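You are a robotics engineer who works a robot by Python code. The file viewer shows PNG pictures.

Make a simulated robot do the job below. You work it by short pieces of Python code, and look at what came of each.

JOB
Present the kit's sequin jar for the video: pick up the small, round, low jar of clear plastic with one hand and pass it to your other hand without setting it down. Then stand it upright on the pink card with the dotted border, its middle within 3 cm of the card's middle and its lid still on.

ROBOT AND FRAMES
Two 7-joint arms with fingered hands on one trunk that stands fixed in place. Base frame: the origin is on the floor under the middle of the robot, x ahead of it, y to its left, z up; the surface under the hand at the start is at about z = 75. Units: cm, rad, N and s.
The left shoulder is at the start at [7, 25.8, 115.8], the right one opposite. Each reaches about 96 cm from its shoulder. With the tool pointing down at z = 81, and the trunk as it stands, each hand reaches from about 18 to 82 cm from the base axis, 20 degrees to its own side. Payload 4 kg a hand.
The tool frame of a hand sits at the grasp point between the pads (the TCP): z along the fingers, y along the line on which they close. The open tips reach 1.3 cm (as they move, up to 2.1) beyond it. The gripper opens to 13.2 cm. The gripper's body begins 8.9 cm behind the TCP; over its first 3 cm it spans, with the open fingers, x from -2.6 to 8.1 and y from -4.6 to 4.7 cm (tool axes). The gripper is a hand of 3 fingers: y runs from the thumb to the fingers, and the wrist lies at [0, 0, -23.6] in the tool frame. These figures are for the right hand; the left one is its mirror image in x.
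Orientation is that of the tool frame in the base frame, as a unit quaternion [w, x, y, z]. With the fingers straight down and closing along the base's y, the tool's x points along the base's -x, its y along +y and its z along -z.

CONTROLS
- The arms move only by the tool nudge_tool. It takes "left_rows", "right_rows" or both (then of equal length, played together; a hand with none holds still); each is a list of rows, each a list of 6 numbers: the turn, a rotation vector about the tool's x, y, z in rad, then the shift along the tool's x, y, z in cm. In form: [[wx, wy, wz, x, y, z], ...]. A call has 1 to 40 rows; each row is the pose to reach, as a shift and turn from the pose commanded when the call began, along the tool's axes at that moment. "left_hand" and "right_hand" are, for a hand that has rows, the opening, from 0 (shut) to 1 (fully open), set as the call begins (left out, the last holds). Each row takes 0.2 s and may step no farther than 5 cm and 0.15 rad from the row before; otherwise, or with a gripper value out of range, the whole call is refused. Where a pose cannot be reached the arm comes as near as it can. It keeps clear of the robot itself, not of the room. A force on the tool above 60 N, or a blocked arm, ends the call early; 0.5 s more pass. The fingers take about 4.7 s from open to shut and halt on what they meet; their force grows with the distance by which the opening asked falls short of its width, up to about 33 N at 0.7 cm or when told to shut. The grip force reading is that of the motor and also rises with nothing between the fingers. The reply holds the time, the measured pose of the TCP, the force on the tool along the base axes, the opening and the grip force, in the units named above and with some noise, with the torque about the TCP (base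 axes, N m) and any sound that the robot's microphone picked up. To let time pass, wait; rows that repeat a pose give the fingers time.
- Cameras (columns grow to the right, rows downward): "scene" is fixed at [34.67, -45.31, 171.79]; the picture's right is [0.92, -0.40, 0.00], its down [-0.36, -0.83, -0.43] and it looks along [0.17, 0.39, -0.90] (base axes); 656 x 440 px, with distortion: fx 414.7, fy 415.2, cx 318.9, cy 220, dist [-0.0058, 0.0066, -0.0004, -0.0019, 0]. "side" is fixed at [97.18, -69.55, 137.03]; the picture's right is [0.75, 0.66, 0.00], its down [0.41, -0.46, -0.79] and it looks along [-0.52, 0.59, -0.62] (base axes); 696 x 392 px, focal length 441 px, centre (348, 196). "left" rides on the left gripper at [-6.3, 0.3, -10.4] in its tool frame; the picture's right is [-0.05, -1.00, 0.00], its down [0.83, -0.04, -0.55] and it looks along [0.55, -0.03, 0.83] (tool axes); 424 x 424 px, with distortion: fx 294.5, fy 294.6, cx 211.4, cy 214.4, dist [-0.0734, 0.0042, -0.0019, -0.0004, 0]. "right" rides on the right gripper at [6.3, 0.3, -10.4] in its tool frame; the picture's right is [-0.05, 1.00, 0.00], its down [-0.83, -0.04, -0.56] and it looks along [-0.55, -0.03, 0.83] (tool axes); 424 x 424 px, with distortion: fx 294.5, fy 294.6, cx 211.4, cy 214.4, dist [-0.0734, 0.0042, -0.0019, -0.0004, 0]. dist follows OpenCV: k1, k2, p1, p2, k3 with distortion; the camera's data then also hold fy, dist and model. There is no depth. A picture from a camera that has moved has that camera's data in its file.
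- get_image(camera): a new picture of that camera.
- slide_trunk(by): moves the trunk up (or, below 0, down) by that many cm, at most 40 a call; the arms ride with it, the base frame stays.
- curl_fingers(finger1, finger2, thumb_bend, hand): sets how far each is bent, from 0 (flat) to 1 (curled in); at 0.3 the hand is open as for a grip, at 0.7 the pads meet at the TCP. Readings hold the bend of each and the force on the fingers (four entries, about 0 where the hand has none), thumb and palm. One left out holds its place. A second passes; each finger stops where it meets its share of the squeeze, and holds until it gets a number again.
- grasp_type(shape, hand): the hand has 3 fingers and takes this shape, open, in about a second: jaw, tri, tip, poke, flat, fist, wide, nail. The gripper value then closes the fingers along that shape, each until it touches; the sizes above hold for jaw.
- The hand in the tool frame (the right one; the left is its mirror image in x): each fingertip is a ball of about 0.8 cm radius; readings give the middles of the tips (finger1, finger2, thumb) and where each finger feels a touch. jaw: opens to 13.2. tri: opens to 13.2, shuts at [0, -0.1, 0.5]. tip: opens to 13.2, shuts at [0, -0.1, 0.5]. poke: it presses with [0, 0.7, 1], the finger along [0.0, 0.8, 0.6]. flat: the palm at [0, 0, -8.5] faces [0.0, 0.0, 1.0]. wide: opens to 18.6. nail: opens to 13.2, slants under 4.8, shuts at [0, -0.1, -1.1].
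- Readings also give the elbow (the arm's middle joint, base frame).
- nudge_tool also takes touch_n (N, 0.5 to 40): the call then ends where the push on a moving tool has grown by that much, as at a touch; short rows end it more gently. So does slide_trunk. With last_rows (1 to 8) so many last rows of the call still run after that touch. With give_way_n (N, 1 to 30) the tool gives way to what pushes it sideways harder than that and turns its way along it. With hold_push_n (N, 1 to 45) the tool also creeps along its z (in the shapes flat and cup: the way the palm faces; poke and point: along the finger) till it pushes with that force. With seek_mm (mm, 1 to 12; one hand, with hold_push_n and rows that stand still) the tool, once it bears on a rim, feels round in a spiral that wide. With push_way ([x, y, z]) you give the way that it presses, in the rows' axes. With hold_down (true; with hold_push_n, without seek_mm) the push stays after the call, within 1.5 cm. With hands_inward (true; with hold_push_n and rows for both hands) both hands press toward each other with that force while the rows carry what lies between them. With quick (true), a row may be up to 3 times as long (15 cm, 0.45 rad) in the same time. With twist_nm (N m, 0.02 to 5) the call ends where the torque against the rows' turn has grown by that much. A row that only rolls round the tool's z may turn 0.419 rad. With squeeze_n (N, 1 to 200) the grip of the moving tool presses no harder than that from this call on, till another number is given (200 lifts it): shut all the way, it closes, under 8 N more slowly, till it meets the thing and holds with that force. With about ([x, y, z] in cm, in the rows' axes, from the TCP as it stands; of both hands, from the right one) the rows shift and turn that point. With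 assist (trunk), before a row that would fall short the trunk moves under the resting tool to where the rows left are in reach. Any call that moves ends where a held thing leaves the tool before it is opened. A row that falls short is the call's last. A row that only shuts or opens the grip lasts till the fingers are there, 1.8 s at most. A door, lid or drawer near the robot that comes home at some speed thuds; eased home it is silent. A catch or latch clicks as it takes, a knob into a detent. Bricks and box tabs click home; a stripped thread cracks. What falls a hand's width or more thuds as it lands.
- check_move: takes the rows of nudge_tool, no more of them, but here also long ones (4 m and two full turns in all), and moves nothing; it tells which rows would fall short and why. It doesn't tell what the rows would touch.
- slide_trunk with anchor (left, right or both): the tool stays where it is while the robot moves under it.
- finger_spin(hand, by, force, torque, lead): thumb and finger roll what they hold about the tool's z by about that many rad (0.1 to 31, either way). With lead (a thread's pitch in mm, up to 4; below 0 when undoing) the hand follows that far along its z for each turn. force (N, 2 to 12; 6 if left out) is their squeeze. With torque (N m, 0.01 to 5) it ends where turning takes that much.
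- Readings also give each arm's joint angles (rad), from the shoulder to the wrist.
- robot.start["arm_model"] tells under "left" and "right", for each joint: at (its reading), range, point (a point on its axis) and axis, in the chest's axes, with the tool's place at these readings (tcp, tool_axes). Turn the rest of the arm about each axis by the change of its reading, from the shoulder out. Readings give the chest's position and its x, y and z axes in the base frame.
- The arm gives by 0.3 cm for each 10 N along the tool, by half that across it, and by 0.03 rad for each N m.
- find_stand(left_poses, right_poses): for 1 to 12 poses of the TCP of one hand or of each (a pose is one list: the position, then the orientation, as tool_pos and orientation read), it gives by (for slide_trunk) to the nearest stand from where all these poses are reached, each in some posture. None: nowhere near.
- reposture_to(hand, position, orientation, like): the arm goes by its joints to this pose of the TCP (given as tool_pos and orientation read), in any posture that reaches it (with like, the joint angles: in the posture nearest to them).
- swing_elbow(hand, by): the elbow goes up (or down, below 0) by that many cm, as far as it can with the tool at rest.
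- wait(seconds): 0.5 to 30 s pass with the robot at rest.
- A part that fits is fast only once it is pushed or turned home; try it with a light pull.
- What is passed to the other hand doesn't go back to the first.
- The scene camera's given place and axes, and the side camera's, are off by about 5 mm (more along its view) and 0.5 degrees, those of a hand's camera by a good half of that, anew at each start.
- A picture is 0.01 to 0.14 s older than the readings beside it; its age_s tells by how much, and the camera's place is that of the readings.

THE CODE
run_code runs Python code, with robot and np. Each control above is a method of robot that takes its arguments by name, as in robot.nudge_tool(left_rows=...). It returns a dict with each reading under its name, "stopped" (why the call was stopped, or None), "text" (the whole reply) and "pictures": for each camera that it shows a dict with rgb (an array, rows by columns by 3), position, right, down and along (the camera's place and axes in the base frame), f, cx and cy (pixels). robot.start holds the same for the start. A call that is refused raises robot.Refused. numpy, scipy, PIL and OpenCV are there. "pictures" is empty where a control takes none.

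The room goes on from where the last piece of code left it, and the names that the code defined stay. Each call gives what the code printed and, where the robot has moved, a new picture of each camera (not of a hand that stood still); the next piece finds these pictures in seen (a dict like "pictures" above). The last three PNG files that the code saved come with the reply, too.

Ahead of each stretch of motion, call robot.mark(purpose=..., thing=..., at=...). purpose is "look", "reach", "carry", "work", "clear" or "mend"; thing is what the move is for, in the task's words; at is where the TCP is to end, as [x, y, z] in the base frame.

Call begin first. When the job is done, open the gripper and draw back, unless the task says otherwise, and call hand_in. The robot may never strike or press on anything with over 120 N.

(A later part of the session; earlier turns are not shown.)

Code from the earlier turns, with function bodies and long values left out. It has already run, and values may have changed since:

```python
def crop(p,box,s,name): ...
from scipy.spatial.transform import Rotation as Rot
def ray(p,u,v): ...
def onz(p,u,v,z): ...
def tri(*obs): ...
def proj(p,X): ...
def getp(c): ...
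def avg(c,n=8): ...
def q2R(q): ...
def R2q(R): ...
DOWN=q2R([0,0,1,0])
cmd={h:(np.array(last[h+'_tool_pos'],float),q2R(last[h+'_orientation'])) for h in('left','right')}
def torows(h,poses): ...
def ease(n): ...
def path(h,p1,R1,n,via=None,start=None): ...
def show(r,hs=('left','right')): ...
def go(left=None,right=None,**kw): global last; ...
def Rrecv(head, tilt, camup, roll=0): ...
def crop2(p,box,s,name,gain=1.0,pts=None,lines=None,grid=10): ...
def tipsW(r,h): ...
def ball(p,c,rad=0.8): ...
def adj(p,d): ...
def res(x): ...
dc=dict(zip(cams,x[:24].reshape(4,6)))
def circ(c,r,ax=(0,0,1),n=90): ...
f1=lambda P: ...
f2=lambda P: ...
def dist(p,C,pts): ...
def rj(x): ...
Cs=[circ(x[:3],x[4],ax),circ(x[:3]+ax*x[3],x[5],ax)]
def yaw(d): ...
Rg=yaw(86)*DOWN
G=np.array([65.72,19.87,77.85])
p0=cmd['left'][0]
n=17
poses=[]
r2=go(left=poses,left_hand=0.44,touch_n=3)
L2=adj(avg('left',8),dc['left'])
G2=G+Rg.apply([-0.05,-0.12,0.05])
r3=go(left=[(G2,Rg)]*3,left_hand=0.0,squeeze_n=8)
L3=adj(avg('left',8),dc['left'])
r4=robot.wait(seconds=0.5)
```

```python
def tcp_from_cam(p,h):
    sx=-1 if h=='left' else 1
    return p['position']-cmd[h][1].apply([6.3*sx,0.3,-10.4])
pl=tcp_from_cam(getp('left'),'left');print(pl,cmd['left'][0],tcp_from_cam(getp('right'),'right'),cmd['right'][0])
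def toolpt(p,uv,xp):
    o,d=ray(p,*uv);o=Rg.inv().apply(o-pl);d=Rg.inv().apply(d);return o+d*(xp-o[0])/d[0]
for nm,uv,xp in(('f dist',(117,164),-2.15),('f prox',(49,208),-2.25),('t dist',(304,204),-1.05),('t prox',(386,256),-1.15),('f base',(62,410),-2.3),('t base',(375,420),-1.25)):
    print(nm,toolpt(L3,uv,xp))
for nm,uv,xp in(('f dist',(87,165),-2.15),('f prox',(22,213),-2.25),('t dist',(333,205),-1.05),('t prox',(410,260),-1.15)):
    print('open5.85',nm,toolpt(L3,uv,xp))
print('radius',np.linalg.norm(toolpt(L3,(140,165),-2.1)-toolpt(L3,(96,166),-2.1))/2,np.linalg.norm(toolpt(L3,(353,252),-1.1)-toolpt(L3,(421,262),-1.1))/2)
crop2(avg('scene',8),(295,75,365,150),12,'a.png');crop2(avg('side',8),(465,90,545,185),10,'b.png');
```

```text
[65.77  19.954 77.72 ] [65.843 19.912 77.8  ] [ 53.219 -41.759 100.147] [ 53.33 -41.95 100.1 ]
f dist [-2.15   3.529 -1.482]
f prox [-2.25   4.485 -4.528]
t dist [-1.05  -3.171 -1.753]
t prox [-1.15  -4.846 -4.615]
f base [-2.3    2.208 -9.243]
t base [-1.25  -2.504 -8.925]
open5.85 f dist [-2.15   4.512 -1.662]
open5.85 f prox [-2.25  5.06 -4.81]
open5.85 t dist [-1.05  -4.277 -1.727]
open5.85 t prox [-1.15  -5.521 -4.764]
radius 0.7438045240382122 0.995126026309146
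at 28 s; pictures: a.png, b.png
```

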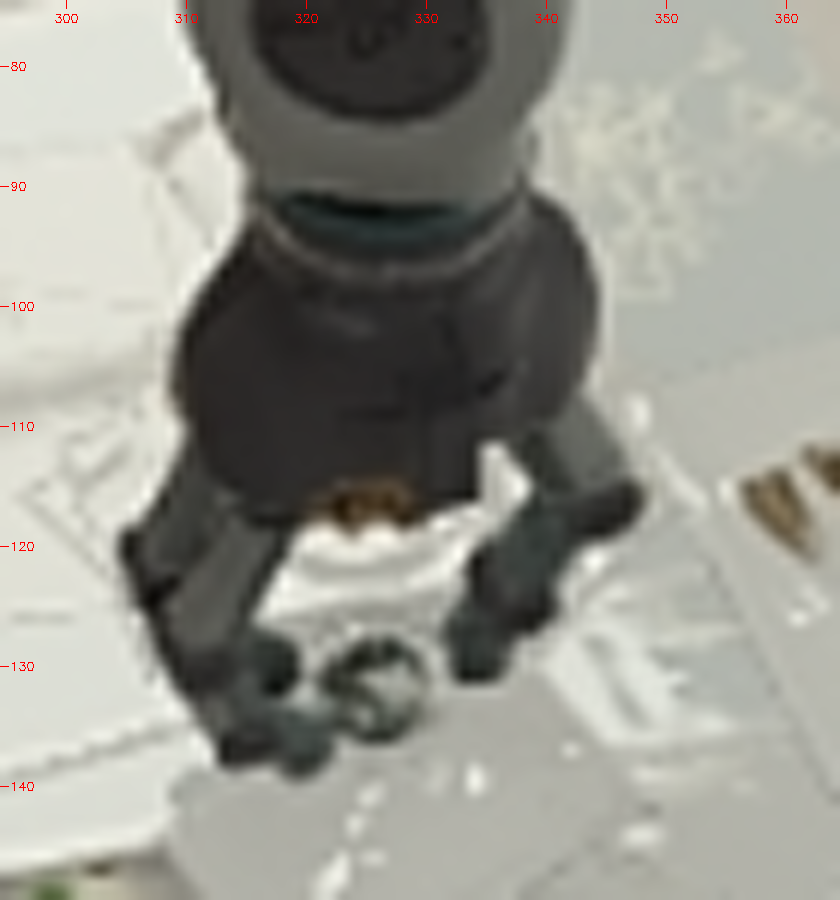

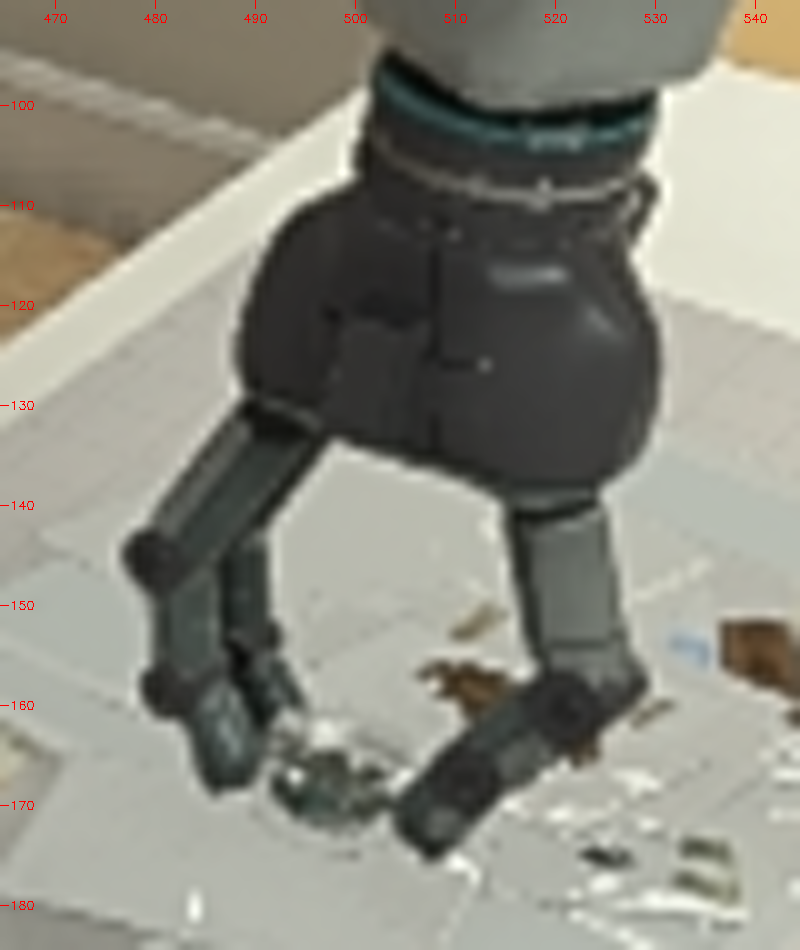

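```python
def seg(a,b,r0,r1,n=8):
    a=np.array(a,float);b=np.array(b,float);return [np.r_[a+(b-a)*t,r0+(r1-r0)*t] for t in np.linspace(0,1,n)]
def handmodel(h,y1,y2,yt):
    P={}
    for nm,x,y in(('f1',1.2,y1),('f2',-1.2,y2)):
        d=y-2.26;k1=[x,3.55+.68*d,-1.5-.08*d];k2=[x,4.55+.36*d,-4.55-.15*d]
        P[nm]=seg([x,y,.52],k1,.8,.95)+seg(k1,k2,.95,1.05)+seg(k2,[x,2.4,-9],1.1,1.1)+[np.r_[k1,1.15],np.r_[k2,1.3]]
    d=yt-2.46;k1=[0,-3.25-.78*d,-1.75];k2=[0,-4.85-.45*d,-4.6-.1*d]
    P['th']=seg([0,-yt,.44],k1,.88,1.0)+seg(k1,k2,1,1.15)+seg(k2,[0,-2.6,-9],1.2,1.2)+[np.r_[k1,1.25],np.r_[k2,1.35]]
    P['body']=[[x,y,z,1.0] for x in(-1.8,0,1.8) for y in np.linspace(-3.7,3.7,9) for z in np.linspace(-9.5,-14,6)]
    P['box']=[[-3.6,y,z,.9] for y in(-.6,.6) for z in(-10.3,-11.3,-12.3)]
    P['cam']=[[6.6,.3,-11,2.2]]+seg([2,.3,-11.5],[6,.3,-11.5],.8,.8)
    P['wrist']=[[0,0,-16.5,3.7],[0,0,-21,5.5],[0,0,-24,6]]
    P={k:np.array(v,float) for k,v in P.items()}
    if h=='left':
        for v in P.values(): v[:,0]*=-1
    return P
def place(P,p,R): return {k:np.c_[p+R.apply(v[:,:3]),v[:,3]] for k,v in P.items()}
def clear(A,B,n=4):
    o=[(round(float((np.linalg.norm(a[:,None,:3]-b[None,:,:3],axis=2)-a[:,None,3]-b[None,:,3]).min()),2),ka,kb) for ka,a in A.items() for kb,b in B.items()]
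    return sorted(o)[:n]
u=np.array([1.2,4.885,.08]);u/=np.linalg.norm(u);ez=np.array([0,0,1.])-u*u[2];ez/=np.linalg.norm(ez)
Rpin=Rot.from_matrix(np.stack([np.cross(u,ez),u,ez],1));jR=np.array([0.613,-0.02,0.47]);jL=np.array([0,0.11,0.48])
def rpose(J,head,tilt):
    R=Rrecv(head,tilt,False)*Rpin.inv();return np.array(J)-R.apply(jR),R
def lpose(J,yw):
    R=yaw(yw)*DOWN;return np.array(J)-R.apply(jL),R
J=np.array([58,-10,92.])
for tilt in(60,65,70):
  for dy in(-10,0,10):
    B=place(handmodel('right',2.36,4.5,2.52),*rpose(J,65,tilt))
    print(tilt,dy,clear(place(handmodel('left',2.26,2.26,2.46),*lpose(J,-25+dy)),B),'open',clear(place(handmodel('left',3.6,3.6,3.75),*lpose(J,-25+dy)),B,2))
  print('  lowest',{k:round(float((v[:,2]-v[:,3]).min()-J[2]),2) for k,v in B.items()})
```

```text
60 -10 [(-0.03, 'th', 'f2'), (0.48, 'f1', 'th'), (0.64, 'th', 'f1'), (0.98, 'th', 'body')] open [(-0.38, 'th', 'f2'), (0.29, 'th', 'f1')]
60 0 [(0.61, 'th', 'f2'), (0.86, 'f1', 'th'), (0.86, 'th', 'body'), (0.88, 'f2', 'f1')] open [(0.3, 'th', 'f2'), (0.36, 'th', 'body')]
60 10 [(0.5, 'f2', 'f1'), (0.81, 'th', 'th'), (0.87, 'th', 'body'), (0.9, 'f2', 'f2')] open [(0.35, 'th', 'body'), (0.66, 'th', 'th')]
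  lowest {'f1': -0.81, 'f2': 1.67, 'th': -0.89, 'body': 2.2, 'box': 7.9, 'cam': -1.42, 'wrist': 5.3}
65 -10 [(0.02, 'th', 'f2'), (0.48, 'f1', 'th'), (1.05, 'th', 'f1'), (1.08, 'th', 'body')] open [(-0.42, 'th', 'f2'), (0.52, 'th', 'body')]
65 0 [(0.66, 'th', 'f2'), (0.86, 'f1', 'th'), (0.88, 'f2', 'f1'), (0.99, 'th', 'body')] open [(0.32, 'th', 'f2'), (0.41, 'th', 'body')]
65 10 [(0.5, 'f2', 'f1'), (0.8, 'th', 'th'), (1.04, 'th', 'body'), (1.06, 'f2', 'f2')] open [(0.48, 'th', 'body'), (1.11, 'th', 'th')]
  lowest {'f1': -0.81, 'f2': 1.78, 'th': -0.89, 'body': 1.35, 'box': 7.22, 'cam': -2.54, 'wrist': 4.01}
70 -10 [(0.18, 'th', 'f2'), (0.48, 'f1', 'th'), (1.23, 'th', 'f1'), (1.24, 'f2', 'f1')] open [(-0.22, 'th', 'f2'), (0.74, 'th', 'body')]
70 0 [(0.84, 'th', 'f2'), (0.86, 'f1', 'th'), (0.88, 'f2', 'f1'), (1.27, 'th', 'body')] open [(0.52, 'th', 'f2'), (0.67, 'th', 'body')]
70 10 [(0.5, 'f2', 'f1'), (0.79, 'th', 'th'), (1.23, 'f1', 'th'), (1.24, 'f2', 'f2')] open [(0.79, 'th', 'body'), (1.07, 'th', 'th')]
  lowest {'f1': -0.81, 'f2': 1.87, 'th': -0.88, 'body': 0.48, 'box': 6.49, 'cam': -3.66, 'wrist': 2.41}
at 28 s; pictures: none, as the robot has not moved
```

```python
cmd['right']=(np.array([53.25,-41.82,100.16]),cmd['right'][1])
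cmd['left']=(np.array([65.82,19.93,77.76]),cmd['left'][1])
TILT=68
def appr(head): return Rrecv(head,TILT,False).apply([0,0,1])
def plan(J,HEAD,n=24):
    pL,RL=lpose(J,HEAD-86);p0=cmd['left'][0]
    Lp=path('left',pL,RL,n,via=[p0+[0,0,12],np.r_[p0[:2],J[2]+1]])
    pR,RR=rpose(J-7*appr(HEAD),HEAD,TILT)
    Rp=path('right',pR,RR,n,via=[pR-9*appr(HEAD)])
    return Lp,Rp
CARD=np.array([52.35,-43.95,75.08])
for J,HEAD in((np.array([58,-10,92.]),65),(np.array([60,-12,92.]),60),(np.array([56,-12,92.]),70)):
    Lp,Rp=plan(J,HEAD)
    L2p=Lp+[Lp[-1],lpose(J+[1,3,6],HEAD-86),lpose(J+[0,15,10],HEAD-86),lpose(J+[0,15,10],HEAD-86)]
    R2p=Rp+[rpose(J,HEAD,TILT)]*2+[rpose(CARD+[0,0,8],25,TILT),rpose(CARD+[0,0,1],25,TILT)]
    print(J,HEAD,robot.check_move(left_rows=torows('left',L2p),right_rows=torows('right',R2p))['text'])
    for h,ps in(('left',Lp),('right',Rp)):
        ps=[cmd[h]]+ps;print(h,max(np.linalg.norm(a[0]-b[0]) for a,b in zip(ps,ps[1:])),max((a[1].inv()*b[1]).magnitude() for a,b in zip(ps,ps[1:])))
    print(min(clear(place(handmodel('left',2.26,2.26,2.46),*a),place(handmodel('right',7.4,7.4,7.5) if i<10 else handmodel('right',4.4,4.4,4.5),*b),1) for i,(a,b) in enumerate(zip(Lp,Rp))))
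J=np.array([58,-10,92.]);HEAD=65
for d in range(8): print(d,clear(place(handmodel('left',2.26,2.26,2.46),*lpose(J,HEAD-86)),place(handmodel('right',4.4,4.4,4.5),*rpose(J-d*appr(HEAD),HEAD,TILT)),3))
print(np.array([p for p,R in plan(J,HEAD)[0]])[:10])
```

```text
[ 58. -10.  92.] 65 every row is in reach
left fingertips at the last pose, as now bent (base frame): [[59.8, 6.6, 102.0], [57.6, 7.5, 102.1], [57.1, 2.7, 102.1]]
right fingertips at the last pose, as now bent (base frame): [[49.5, -37.2, 77.3], [50.6, -37.3, 79.5], [55.1, -50.9, 75.1]]
left 3.087038460024823 0.1164487111027525
right 1.7476561395831722 0.09095089322711923
[(2.09, 'th', 'f2')]
[ 60. -12.  92.] 60 every row is in reach
left fingertips at the last pose, as now bent (base frame): [[62.0, 4.4, 102.0], [59.9, 5.5, 102.1], [58.9, 0.8, 102.1]]
right fingertips at the last pose, as now bent (base frame): [[49.5, -37.2, 77.3], [50.6, -37.3, 79.5], [55.1, -50.9, 75.1]]
left 3.2376424254986995 0.12189023965895611
right 1.6296957886690742 0.08809643818609218
[(2.06, 'th', 'f2')]
[ 56. -12.  92.] 70 every row is in reach
left fingertips at the last pose, as now bent (base frame): [[57.7, 4.7, 102.0], [55.4, 5.5, 102.1], [55.3, 0.6, 102.1]]
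right fingertips at the last pose, as now bent (base frame): [[49.5, -37.2, 77.3], [50.6, -37.3, 79.5], [55.1, -50.9, 75.1]]
left 3.3322932485192815 0.11100718254654894
right 1.56754461480801 0.0939929763488234
[(2.09, 'th', 'f2')]
0 [(1.04, 'th', 'f2'), (1.18, 'th', 'body'), (1.45, 'f2', 'f2')]
1 [(1.6, 'th', 'f2'), (2.16, 'th', 'body'), (2.21, 'f2', 'f2')]
2 [(2.17, 'th', 'f2'), (2.33, 'th', 'th'), (2.83, 'th', 'f1')]
3 [(2.41, 'th', 'th'), (2.43, 'th', 'f2'), (2.72, 'th', 'f1')]
4 [(2.27, 'th', 'f2'), (2.32, 'th', 'th'), (2.63, 'th', 'f1')]
5 [(2.25, 'th', 'f2'), (2.44, 'th', 'th'), (2.75, 'th', 'f1')]
6 [(2.08, 'th', 'f2'), (2.76, 'th', 'th'), (3.07, 'th', 'f1')]
7 [(2.09, 'th', 'f2'), (3.11, 'th', 'th'), (3.21, 'th', 'f1')]
[[65.82  19.93  77.942]
 [65.82  19.93  78.458]
 [65.819 19.928 79.259]
 [65.817 19.918 80.285]
 [65.809 19.888 81.473]
 [65.79  19.815 82.762]
 [65.752 19.669 84.094]
 [65.683 19.407 85.414]
 [65.571 18.979 86.678]
 [65.402 18.332 87.849]]
at 32 s; pictures: scene, side
```

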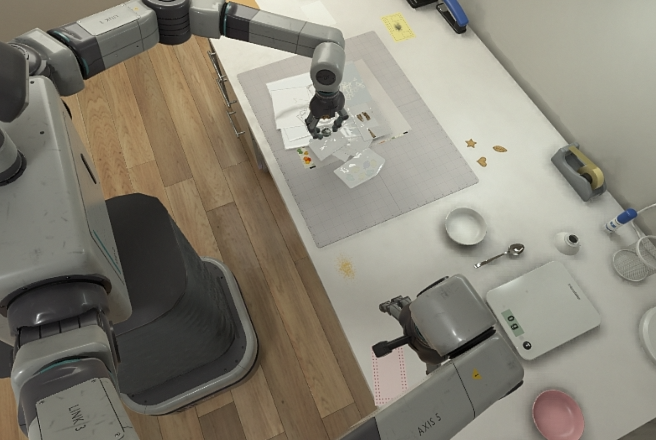

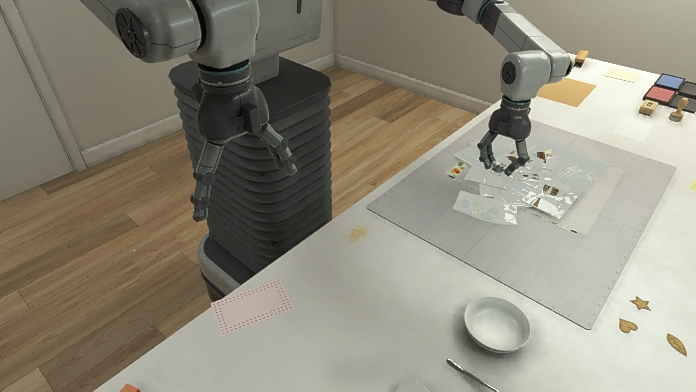

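```python
J=np.array([58,-10,90.]);HEAD=65
Lp,Rp=plan(J,HEAD)
c=robot.check_move(left_rows=torows('left',Lp+[Lp[-1]]),right_rows=torows('right',Rp+[rpose(J,HEAD,TILT)]))['text'];print(c)
assert 'every row' in c
robot.mark(purpose="carry",thing="sequin jar",at=Lp[-1][0].tolist())
r5=go(left=Lp,right=Rp,right_hand=0.56,squeeze_n=8)
L5=adj(avg('left',8),dc['left']);R5=avg('right',12)
def jarlines(p,J,h0=-0.95,h1=0.95): return [(proj(p,circ(J+[0,0,z],1.78)),(255,0,0)) for z in(h0,h1)]
def tl(p,r): return [(ball(p,c),(0,0,255)) for c in tipsW(r,'left')]+[(ball(p,c),(0,160,0)) for c in tipsW(r,'right')]
crop2(R5,(70,70,350,270),4,'a.png',lines=jarlines(R5,J)+tl(R5,r5),grid=20)
u,v=proj(R5,J)[0].astype(int)
crop2(R5,(u-55,v-45,u+55,v+45),10,'b.png',gain=1.6);
```

```text
every row is in reach
left fingertips at the last pose, as now bent (base frame): [[59.9, -8.4, 90.1], [57.7, -7.5, 90.1], [57.1, -12.3, 90.2]]
right fingertips at the last pose, as now bent (base frame): [[51.4, -6.6, 91.2], [52.3, -6.0, 93.4], [64.5, -13.5, 89.0]]
t 41.0 stopped None
   left_tool_pos: [57.95, -10.11, 90.6]
   left_orientation: [0.002, 0.183, 0.983, -0.003]
   left_contact_force: [0.0, 0.0, 0.4]
   left_ft_torque: [0.01, -0.01, -0.01]
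   left_opening: 3.2
   left_finger_force: 7.9
   left_shape: jaw
   left_bend: [0.61, 0.61, 0.6]
   left_finger forces: [2.8, 4.8, 0.0, 0.0, 7.3, 0.1]
   left_fingertips: [[-1.21, 2.23, 0.47], [1.23, 2.3, 0.42], [0.03, -2.46, 0.44]]
   left_touch: [[-0.86, 1.68, 0.51], [0.95, 1.73, 0.42], [-0.02, -1.67, 0.35]]
   left_joint angles: [1.703, 0.035, -1.531, 1.063, -1.635, 1.571, -0.913]
   left_elbow: [40.92, 23.72, 114.69]
   right_tool_pos: [55.2, -16.17, 93.57]
   right_orientation: [0.428, -0.364, 0.745, 0.36]
   right_contact_force: [-1.2, -0.6, -0.5]
   right_ft_torque: [0.03, -0.02, 0.01]
   right_opening: 7.38
   right_finger_force: 0.1
   right_shape: jaw
   right_bend: [0.48, 0.48, 0.47]
   right_finger forces: [0.0, 0.0, 0.1, 0.0, 0.0, 0.1]
   right_fingertips: [[1.15, 4.44, 0.49], [-1.17, 4.41, 0.5], [-0.08, -4.71, 0.4]]
   right_joint angles: [-1.168, 1.829, 0.796, 2.086, 0.077, 0.328, -0.23]
   right_elbow: [18.27, -57.91, 116.22]
   left joints allow a turn about the tool's z of: [1.92, -3.84]
   right joints allow a turn about the tool's z of: [4.189, -2.793]
   chest position: [3.53, -0.15, 116.59]
at 41 s; pictures: scene, right, left, side, a.png, b.png
```

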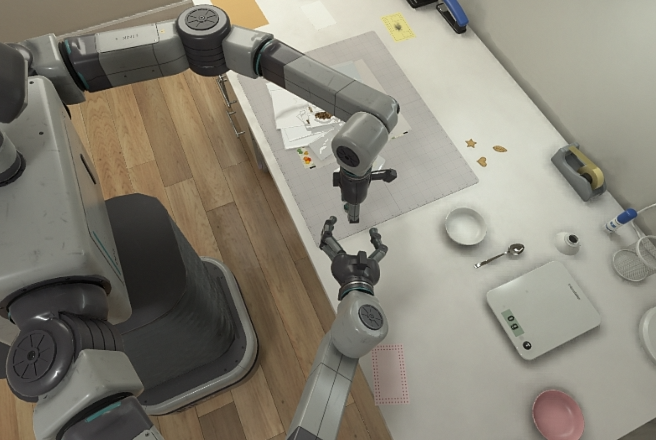

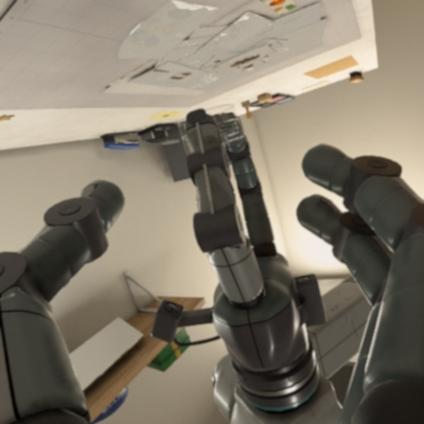

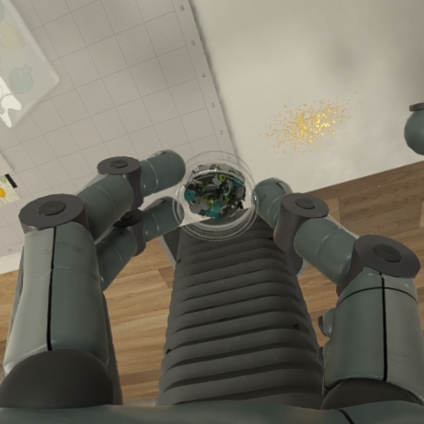

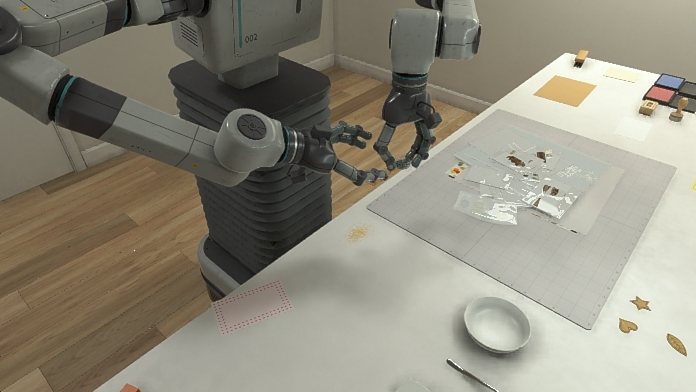

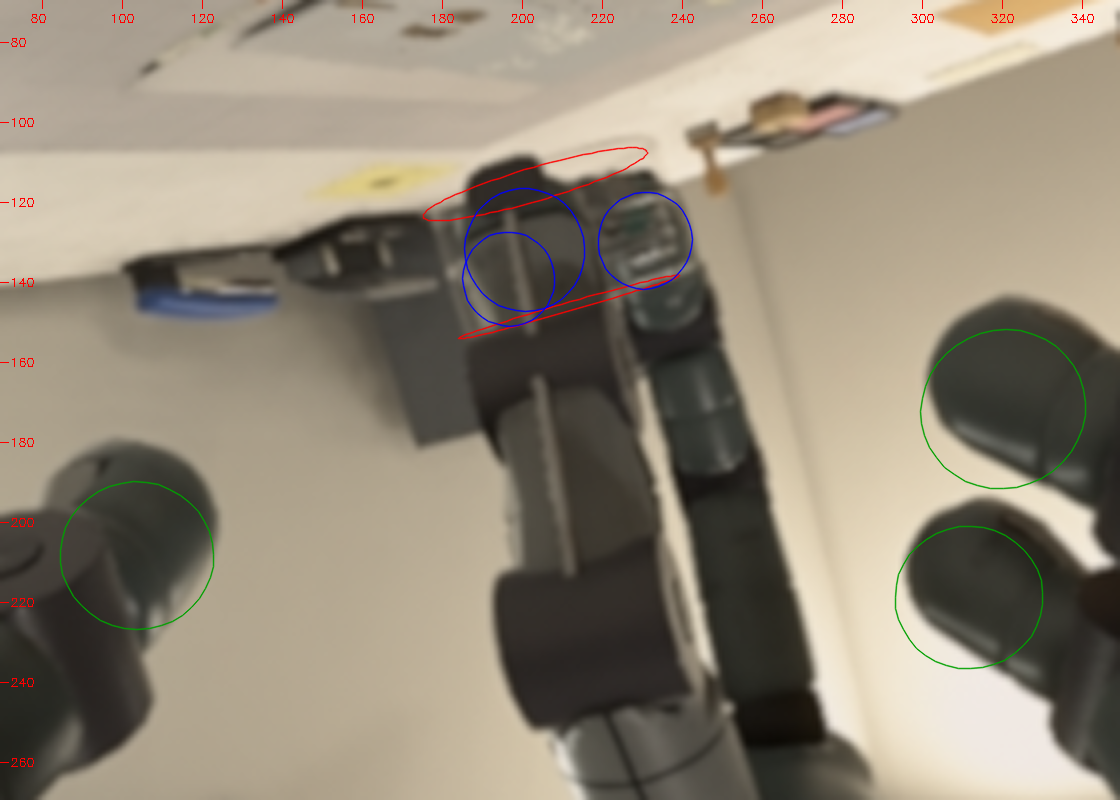

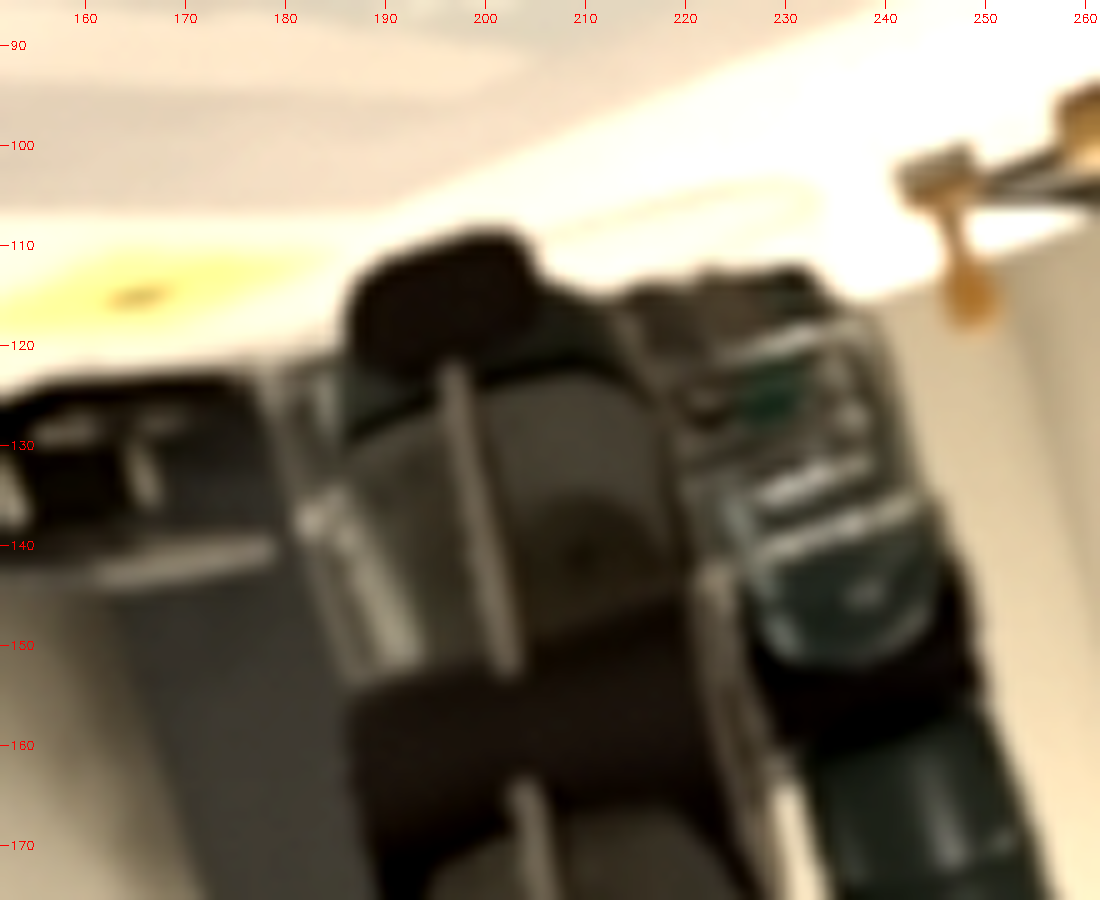

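```python
print(tcp_from_cam(getp('left'),'left')-cmd['left'][0],tcp_from_cam(getp('right'),'right')-cmd['right'][0])
Jp=J+[0.0,0.0,0.33]
pR,RR=rpose(Jp,HEAD,TILT)
robot.mark(purpose="reach",thing="sequin jar",at=pR.tolist())
p0=cmd['right'][0]
r6=go(right=[(p0+(pR-p0)*s,RR) for s in np.r_[np.linspace(.06,.97,14),1]],touch_n=3.5)
L6=adj(avg('left',8),dc['left']);R6=avg('right',12)
print(tcp_from_cam(getp('left'),'left')-cmd['left'][0],tcp_from_cam(getp('right'),'right')-cmd['right'][0])
crop2(R6,(70,100,350,290),4,'a.png',lines=jarlines(R6,J)+tl(R6,r6),grid=20)
crop2(R6,(140,110,290,240),8,'b.png',gain=1.2,grid=20);
crop2(L6,(80,20,380,320),3,'c.png',lines=jarlines(L6,J)+tl(L6,r6),grid=20);
```

```text
[-0.01  0.1   0.12] [-0.111 -0.005 -0.004]
t 44.4 stopped None
   right_tool_pos: [57.91, -10.31, 91.2]
   right_orientation: [0.428, -0.365, 0.744, 0.361]
   right_contact_force: [0.2, 0.2, -0.1]
   right_ft_torque: [0.01, 0.0, 0.01]
   right_opening: 7.38
   right_finger_force: 0.0
   right_shape: jaw
   right_bend: [0.48, 0.48, 0.47]
   right_finger forces: [0.0, 0.0, 0.1, 0.1, 0.0, 0.0]
   right_fingertips: [[1.15, 4.44, 0.49], [-1.17, 4.41, 0.5], [-0.08, -4.71, 0.4]]
   right_joint angles: [-1.166, 2.053, 0.796, 2.131, 0.869, 0.173, -0.902]
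   right_elbow: [24.73, -55.03, 117.67]
   right joints allow a turn about the tool's z of: [4.189, -2.094]
   chest position: [3.72, -0.25, 116.53]
[0.   0.09 0.12] [-0.054  0.083  0.108]
at 44 s; pictures: scene, right, side, a.png, b.png, c.png
```

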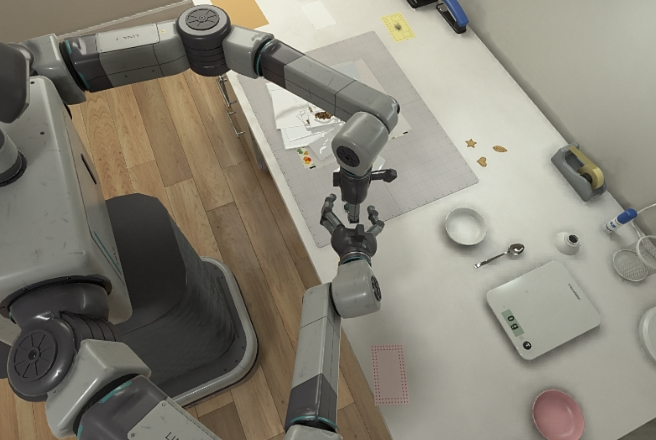

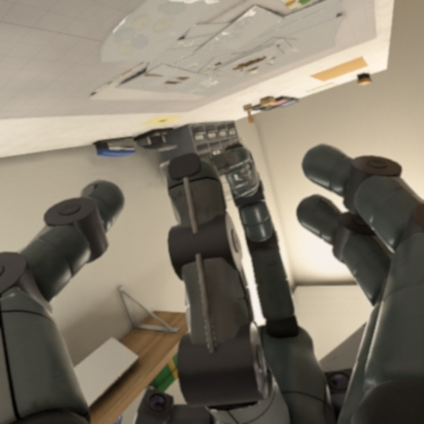

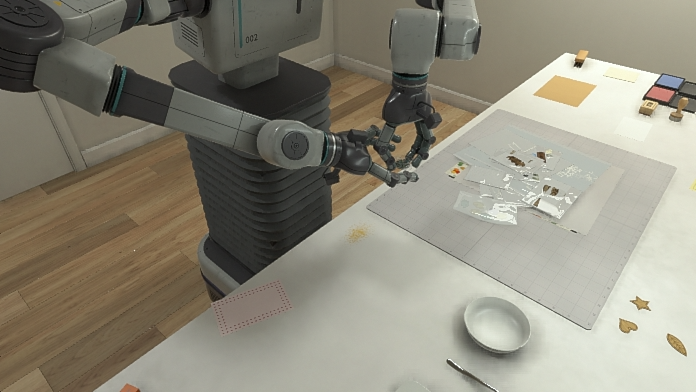

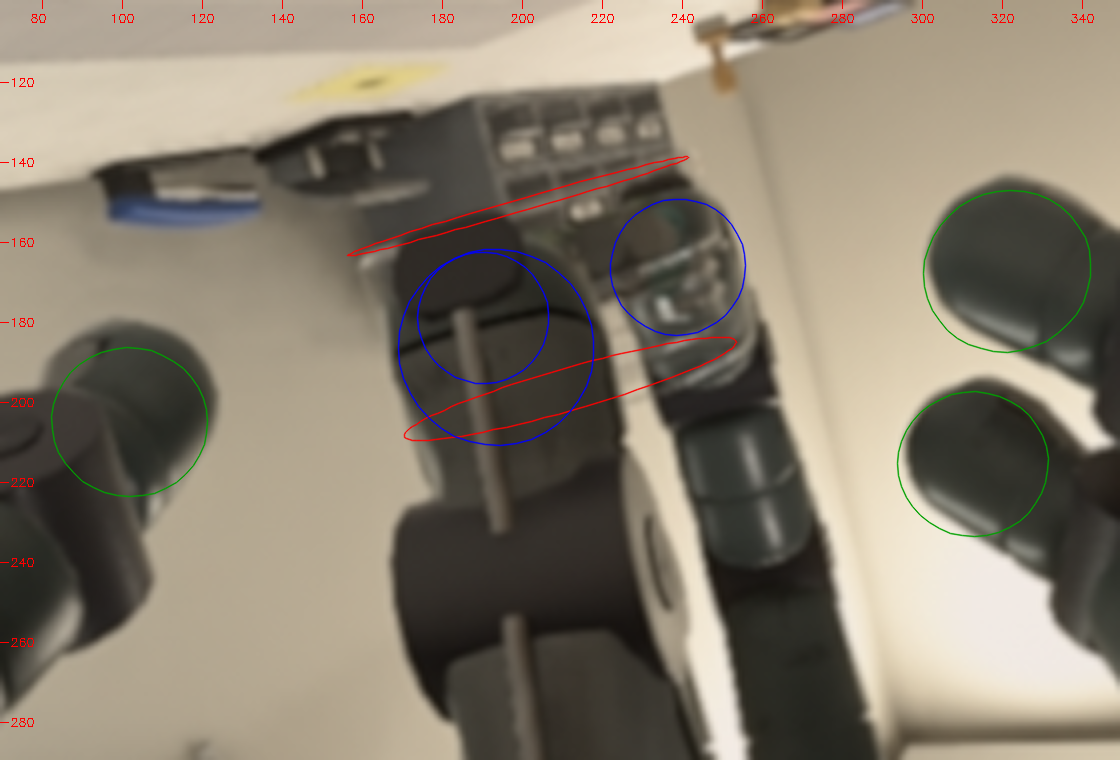

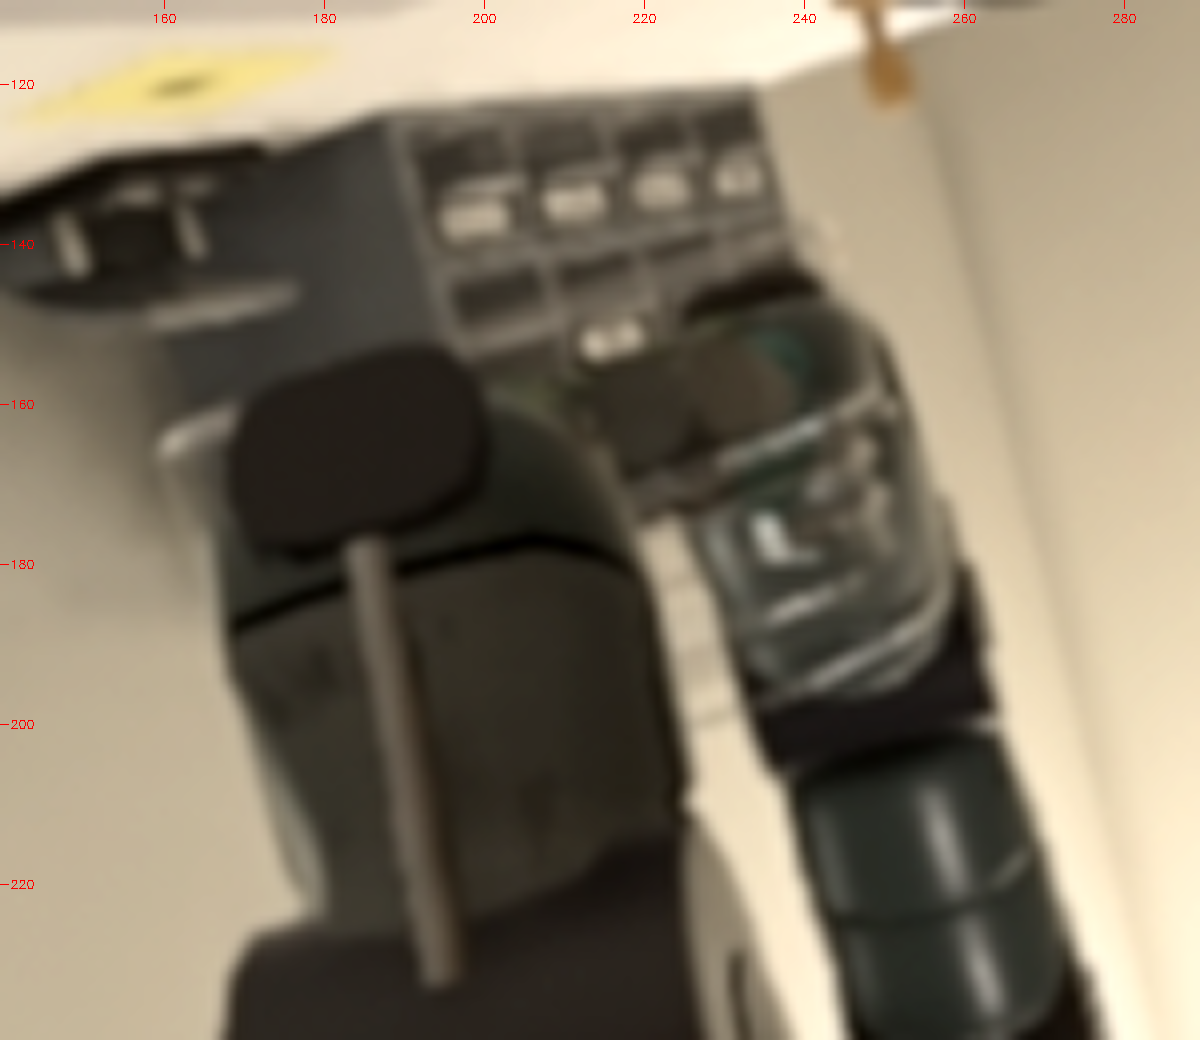

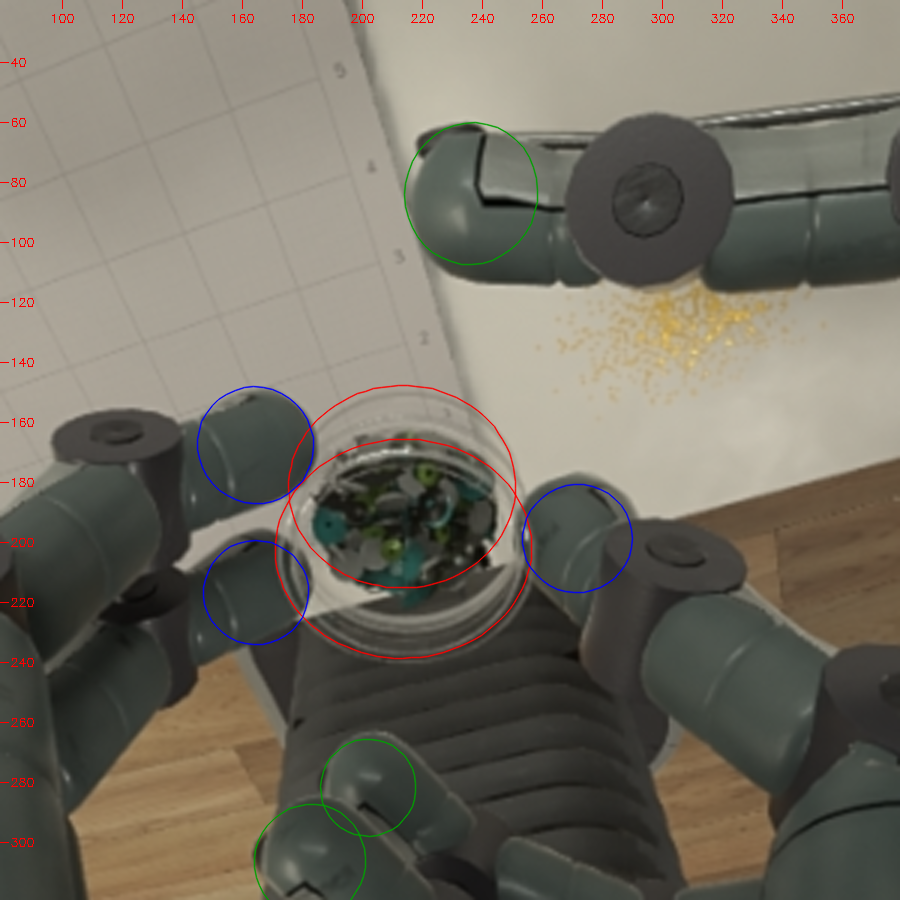

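```python
r7=robot.curl_fingers(finger1=0.635,thumb_bend=0.635,hand='right');show(r7)
L7=adj(avg('left',8),dc['left']);R7=avg('right',8)
crop2(R7,(70,100,350,290),4,'a.png',grid=20)
crop2(L7,(110,70,330,290),5,'c.png',grid=20);
```

```text
t 45.6 stopped None
   left_tool_pos: [57.95, -10.1, 90.6]
   left_orientation: [0.002, 0.183, 0.983, -0.002]
   left_contact_force: [-0.2, -0.2, 0.0]
   left_mean force: [-0.07, 0.08, -0.06]
   left_ft_torque: [0.02, 0.0, 0.01]
   left_opening: 3.2
   left_finger_force: 8.4
   left_shape: jaw
   left_bend: [0.61, 0.61, 0.6]
   left_finger forces: [2.8, 5.0, 0.0, 0.1, 7.0, 0.0]
   left_fingertips: [[-1.21, 2.23, 0.47], [1.23, 2.3, 0.42], [0.03, -2.46, 0.44]]
   left_touch: [[-0.9, 1.73, 0.51], [0.91, 1.75, 0.36], [0.01, -1.69, 0.44]]
   left_joint angles: [1.705, 0.035, -1.531, 1.065, -1.634, 1.573, -0.911]
   left_elbow: [41.04, 23.86, 114.17]
   right_tool_pos: [57.89, -10.32, 91.2]
   right_orientation: [0.429, -0.364, 0.744, 0.36]
   right_contact_force: [0.5, -0.5, -0.7]
   right_mean force: [0.0, 0.02, -0.01]
   right_ft_torque: [-0.03, -0.02, 0.01]
   right_opening: 4.37
   right_finger_force: 0.5
   right_shape: fingers
   right_bend: [0.56, 0.48, 0.6]
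   right_finger forces: [0.0, 0.0, 0.0, 0.0, 0.7, 0.1]
   right_fingertips: [[1.23, 3.19, 0.56], [-1.17, 4.41, 0.5], [0.03, -2.61, 0.38]]
   right_touch: [-, -, [0.23, -1.87, 0.53]]
   right_joint angles: [-1.166, 2.051, 0.796, 2.131, 0.867, 0.171, -0.902]
   right_elbow: [24.73, -55.03, 117.67]
   chest position: [3.71, -0.26, 116.53]
at 46 s; pictures: scene, right, side, a.png, c.png
```

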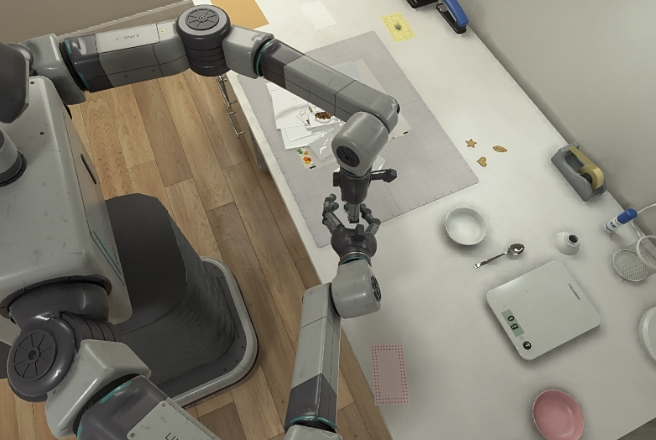

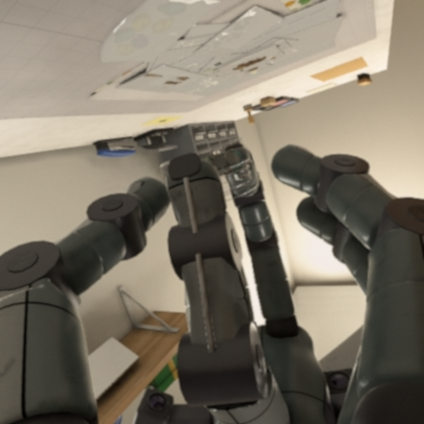

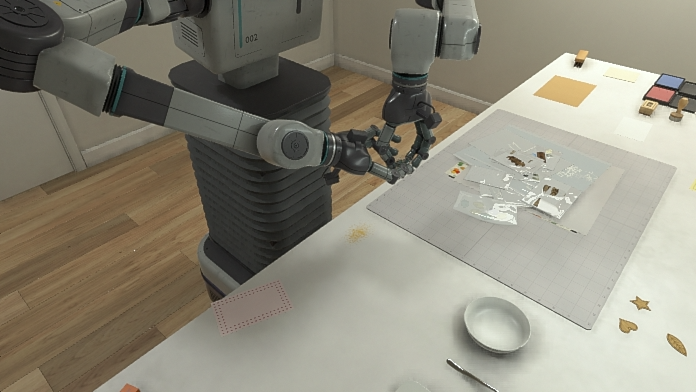

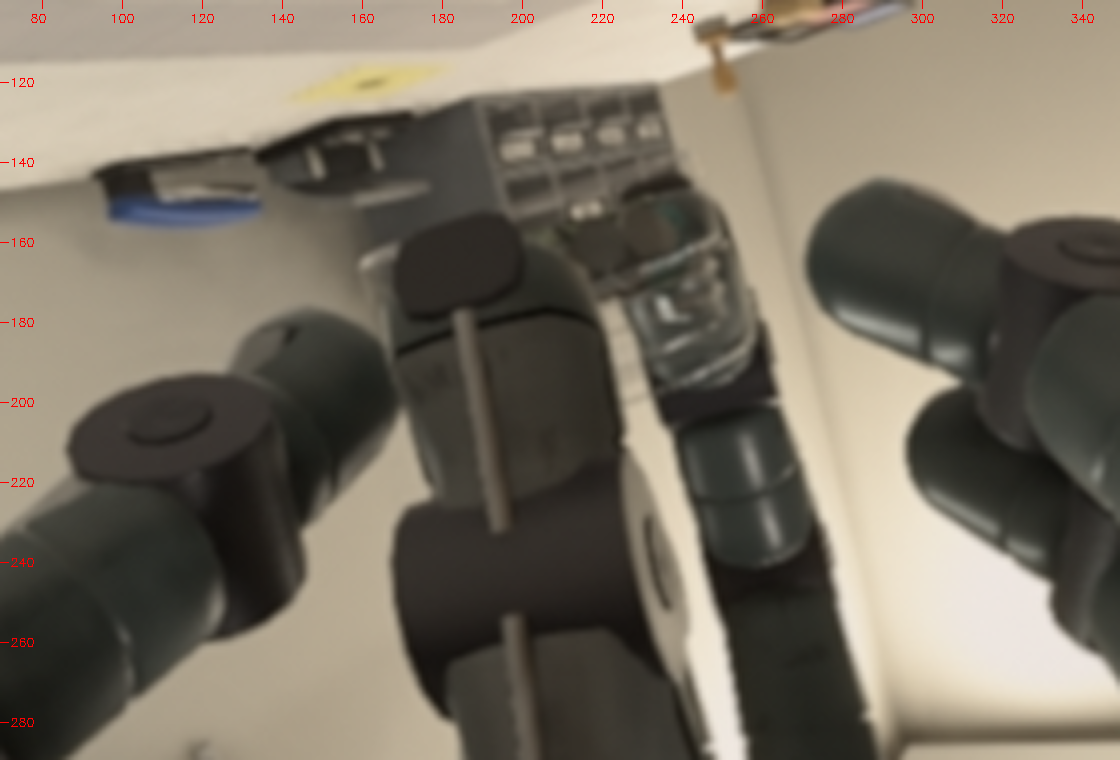

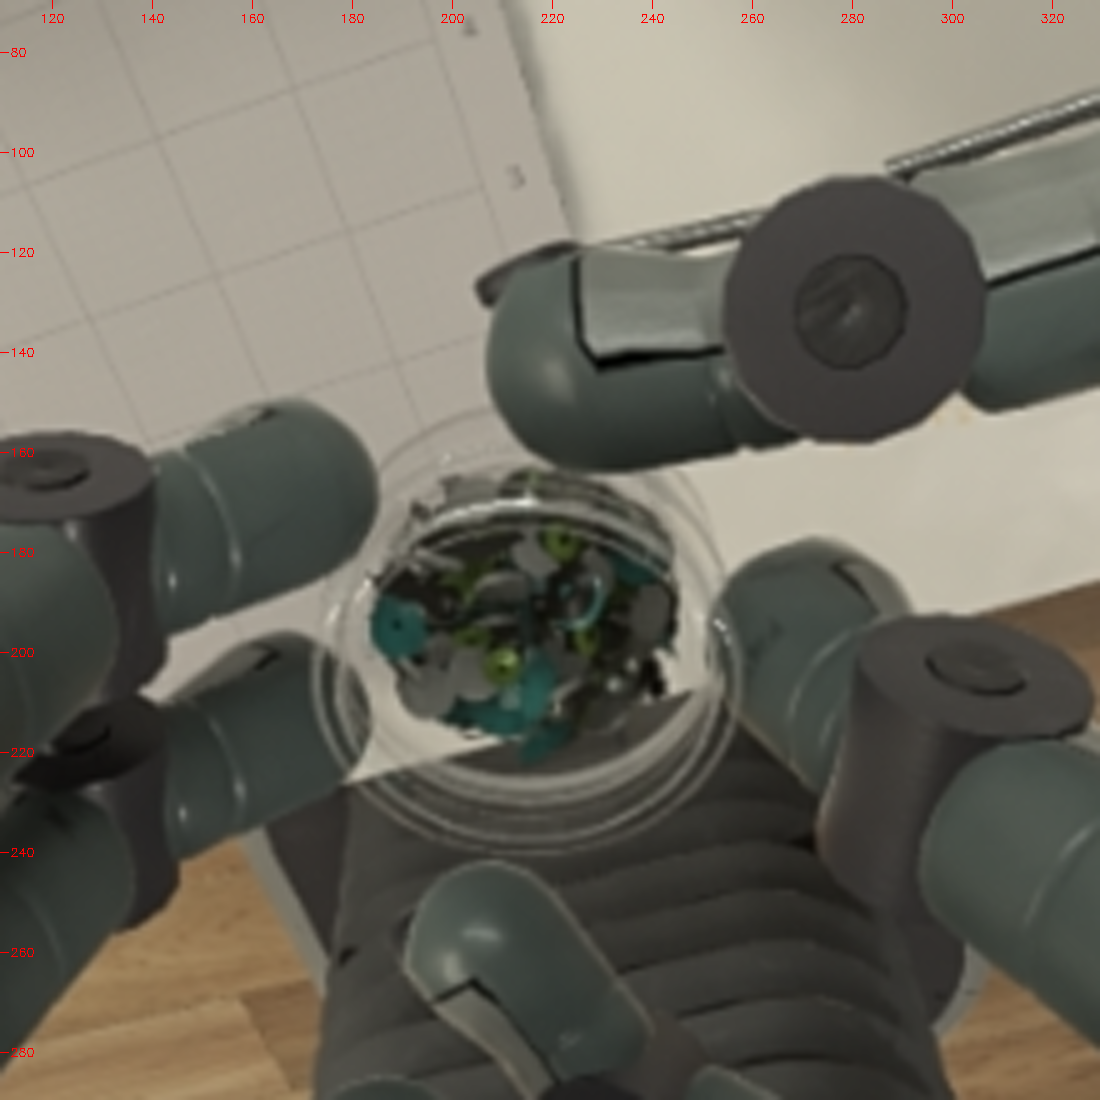

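```python
print(r7['text'][-300:]); print([k for k in r7 if k not in r4])
r8=robot.wait(seconds=0.5);show(r8,['right'])
```

```text
, [0.23, -1.87, 0.53]]
right_joint angles: [-1.166, 2.051, 0.796, 2.131, 0.867, 0.171, -0.902]
right_elbow: [24.73, -55.03, 117.67]
trunk travel left (down, up): [-19.5, 26.6]
chest position: [3.71, -0.26, 116.53]
chest axes: [[0.9827, 0.0003, -0.1854], [0.0, 1.0, 0.0017], [0.1854, -0.0017, 0.9827]]
['right_touch']
t 46.1 stopped None
   right_tool_pos: [57.99, -10.45, 91.25]
   right_orientation: [0.429, -0.363, 0.745, 0.358]
   right_contact_force: [3.3, -3.0, 0.0]
   right_mean force: [1.72, -1.42, 0.5]
   right_ft_torque: [-0.03, -0.05, -0.02]
   right_opening: 3.56
   right_finger_force: 3.5
   right_shape: fingers
   right_bend: [0.58, 0.48, 0.63]
   right_finger forces: [2.1, 0.0, 0.0, 0.1, 5.5, 0.0]
   right_fingertips: [[1.17, 2.65, 0.55], [-1.17, 4.41, 0.5], [-0.02, -2.22, 0.48]]
   right_touch: [[0.99, 2.1, 0.44], -, [0.18, -1.63, 0.56]]
   right_joint angles: [-1.164, 2.051, 0.796, 2.131, 0.867, 0.171, -0.902]
   right_elbow: [24.6, -54.95, 117.94]
   chest position: [3.71, -0.26, 116.53]
at 46 s; pictures: scene, right, side
```

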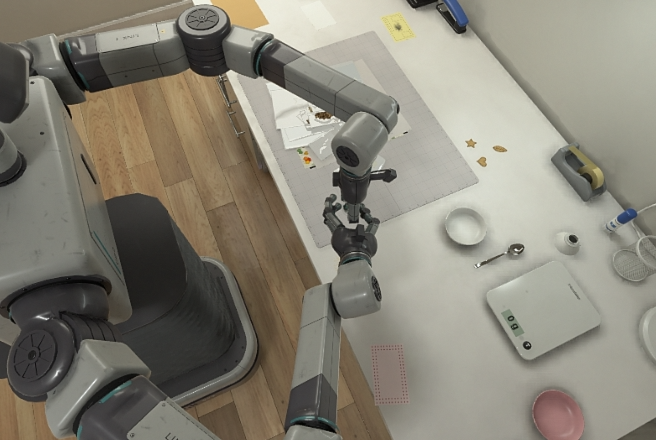

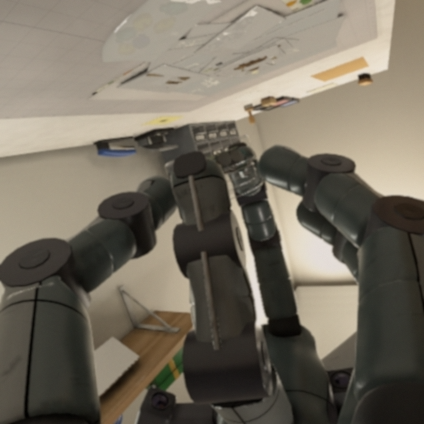

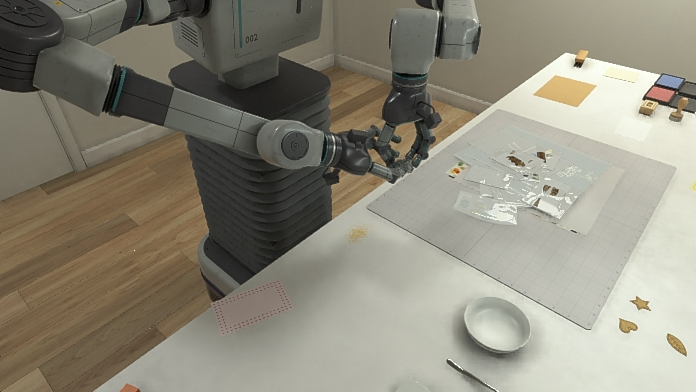

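```python
r8=robot.wait(seconds=0.8);show(r8)
L7=adj(avg('left',4),dc['left']);R7=avg('right',4)
crop2(R7,(70,100,350,290),4,'a.png',grid=20)
crop2(L7,(110,70,330,290),5,'c.png',grid=20);
```

```text
t 46.9 stopped None
   left_tool_pos: [57.92, -10.07, 90.59]
   left_orientation: [0.001, 0.183, 0.983, -0.001]
   left_contact_force: [-3.2, 2.1, 0.3]
   left_mean force: [-2.72, 2.49, -0.44]
   left_ft_torque: [0.03, 0.0, 0.0]
   left_opening: 3.2
   left_finger_force: 7.9
   left_shape: jaw
   left_bend: [0.61, 0.61, 0.6]
   left_finger forces: [2.6, 5.4, 0.0, 0.1, 6.5, 0.0]
   left_fingertips: [[-1.21, 2.23, 0.47], [1.23, 2.3, 0.42], [0.03, -2.46, 0.44]]
   left_touch: [[-0.91, 1.72, 0.42], [0.94, 1.8, 0.41], [-0.03, -1.74, 0.34]]
   left_joint angles: [1.705, 0.035, -1.531, 1.065, -1.634, 1.576, -0.909]
   left_elbow: [40.74, 23.82, 114.31]
   right_tool_pos: [58.03, -10.48, 91.24]
   right_orientation: [0.428, -0.363, 0.746, 0.359]
   right_contact_force: [3.4, -2.4, 0.5]
   right_mean force: [3.02, -2.53, 0.23]
   right_ft_torque: [-0.01, -0.01, 0.02]
   right_opening: 3.5
   right_finger_force: 5.5
   right_shape: fingers
   right_bend: [0.58, 0.48, 0.63]
   right_finger forces: [3.2, 0.0, 0.0, 0.0, 7.0, 0.1]
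   right_fingertips: [[1.2, 2.71, 0.71], [-1.17, 4.41, 0.5], [0.0, -2.12, 0.36]]
   right_touch: [[1.0, 2.16, 0.56], -, [0.17, -1.48, 0.53]]
   right_joint angles: [-1.162, 2.053, 0.794, 2.129, 0.866, 0.173, -0.901]
   right_elbow: [24.95, -55.13, 117.83]
   chest position: [3.71, -0.26, 116.53]
at 47 s; pictures: scene, side, a.png, c.png
```

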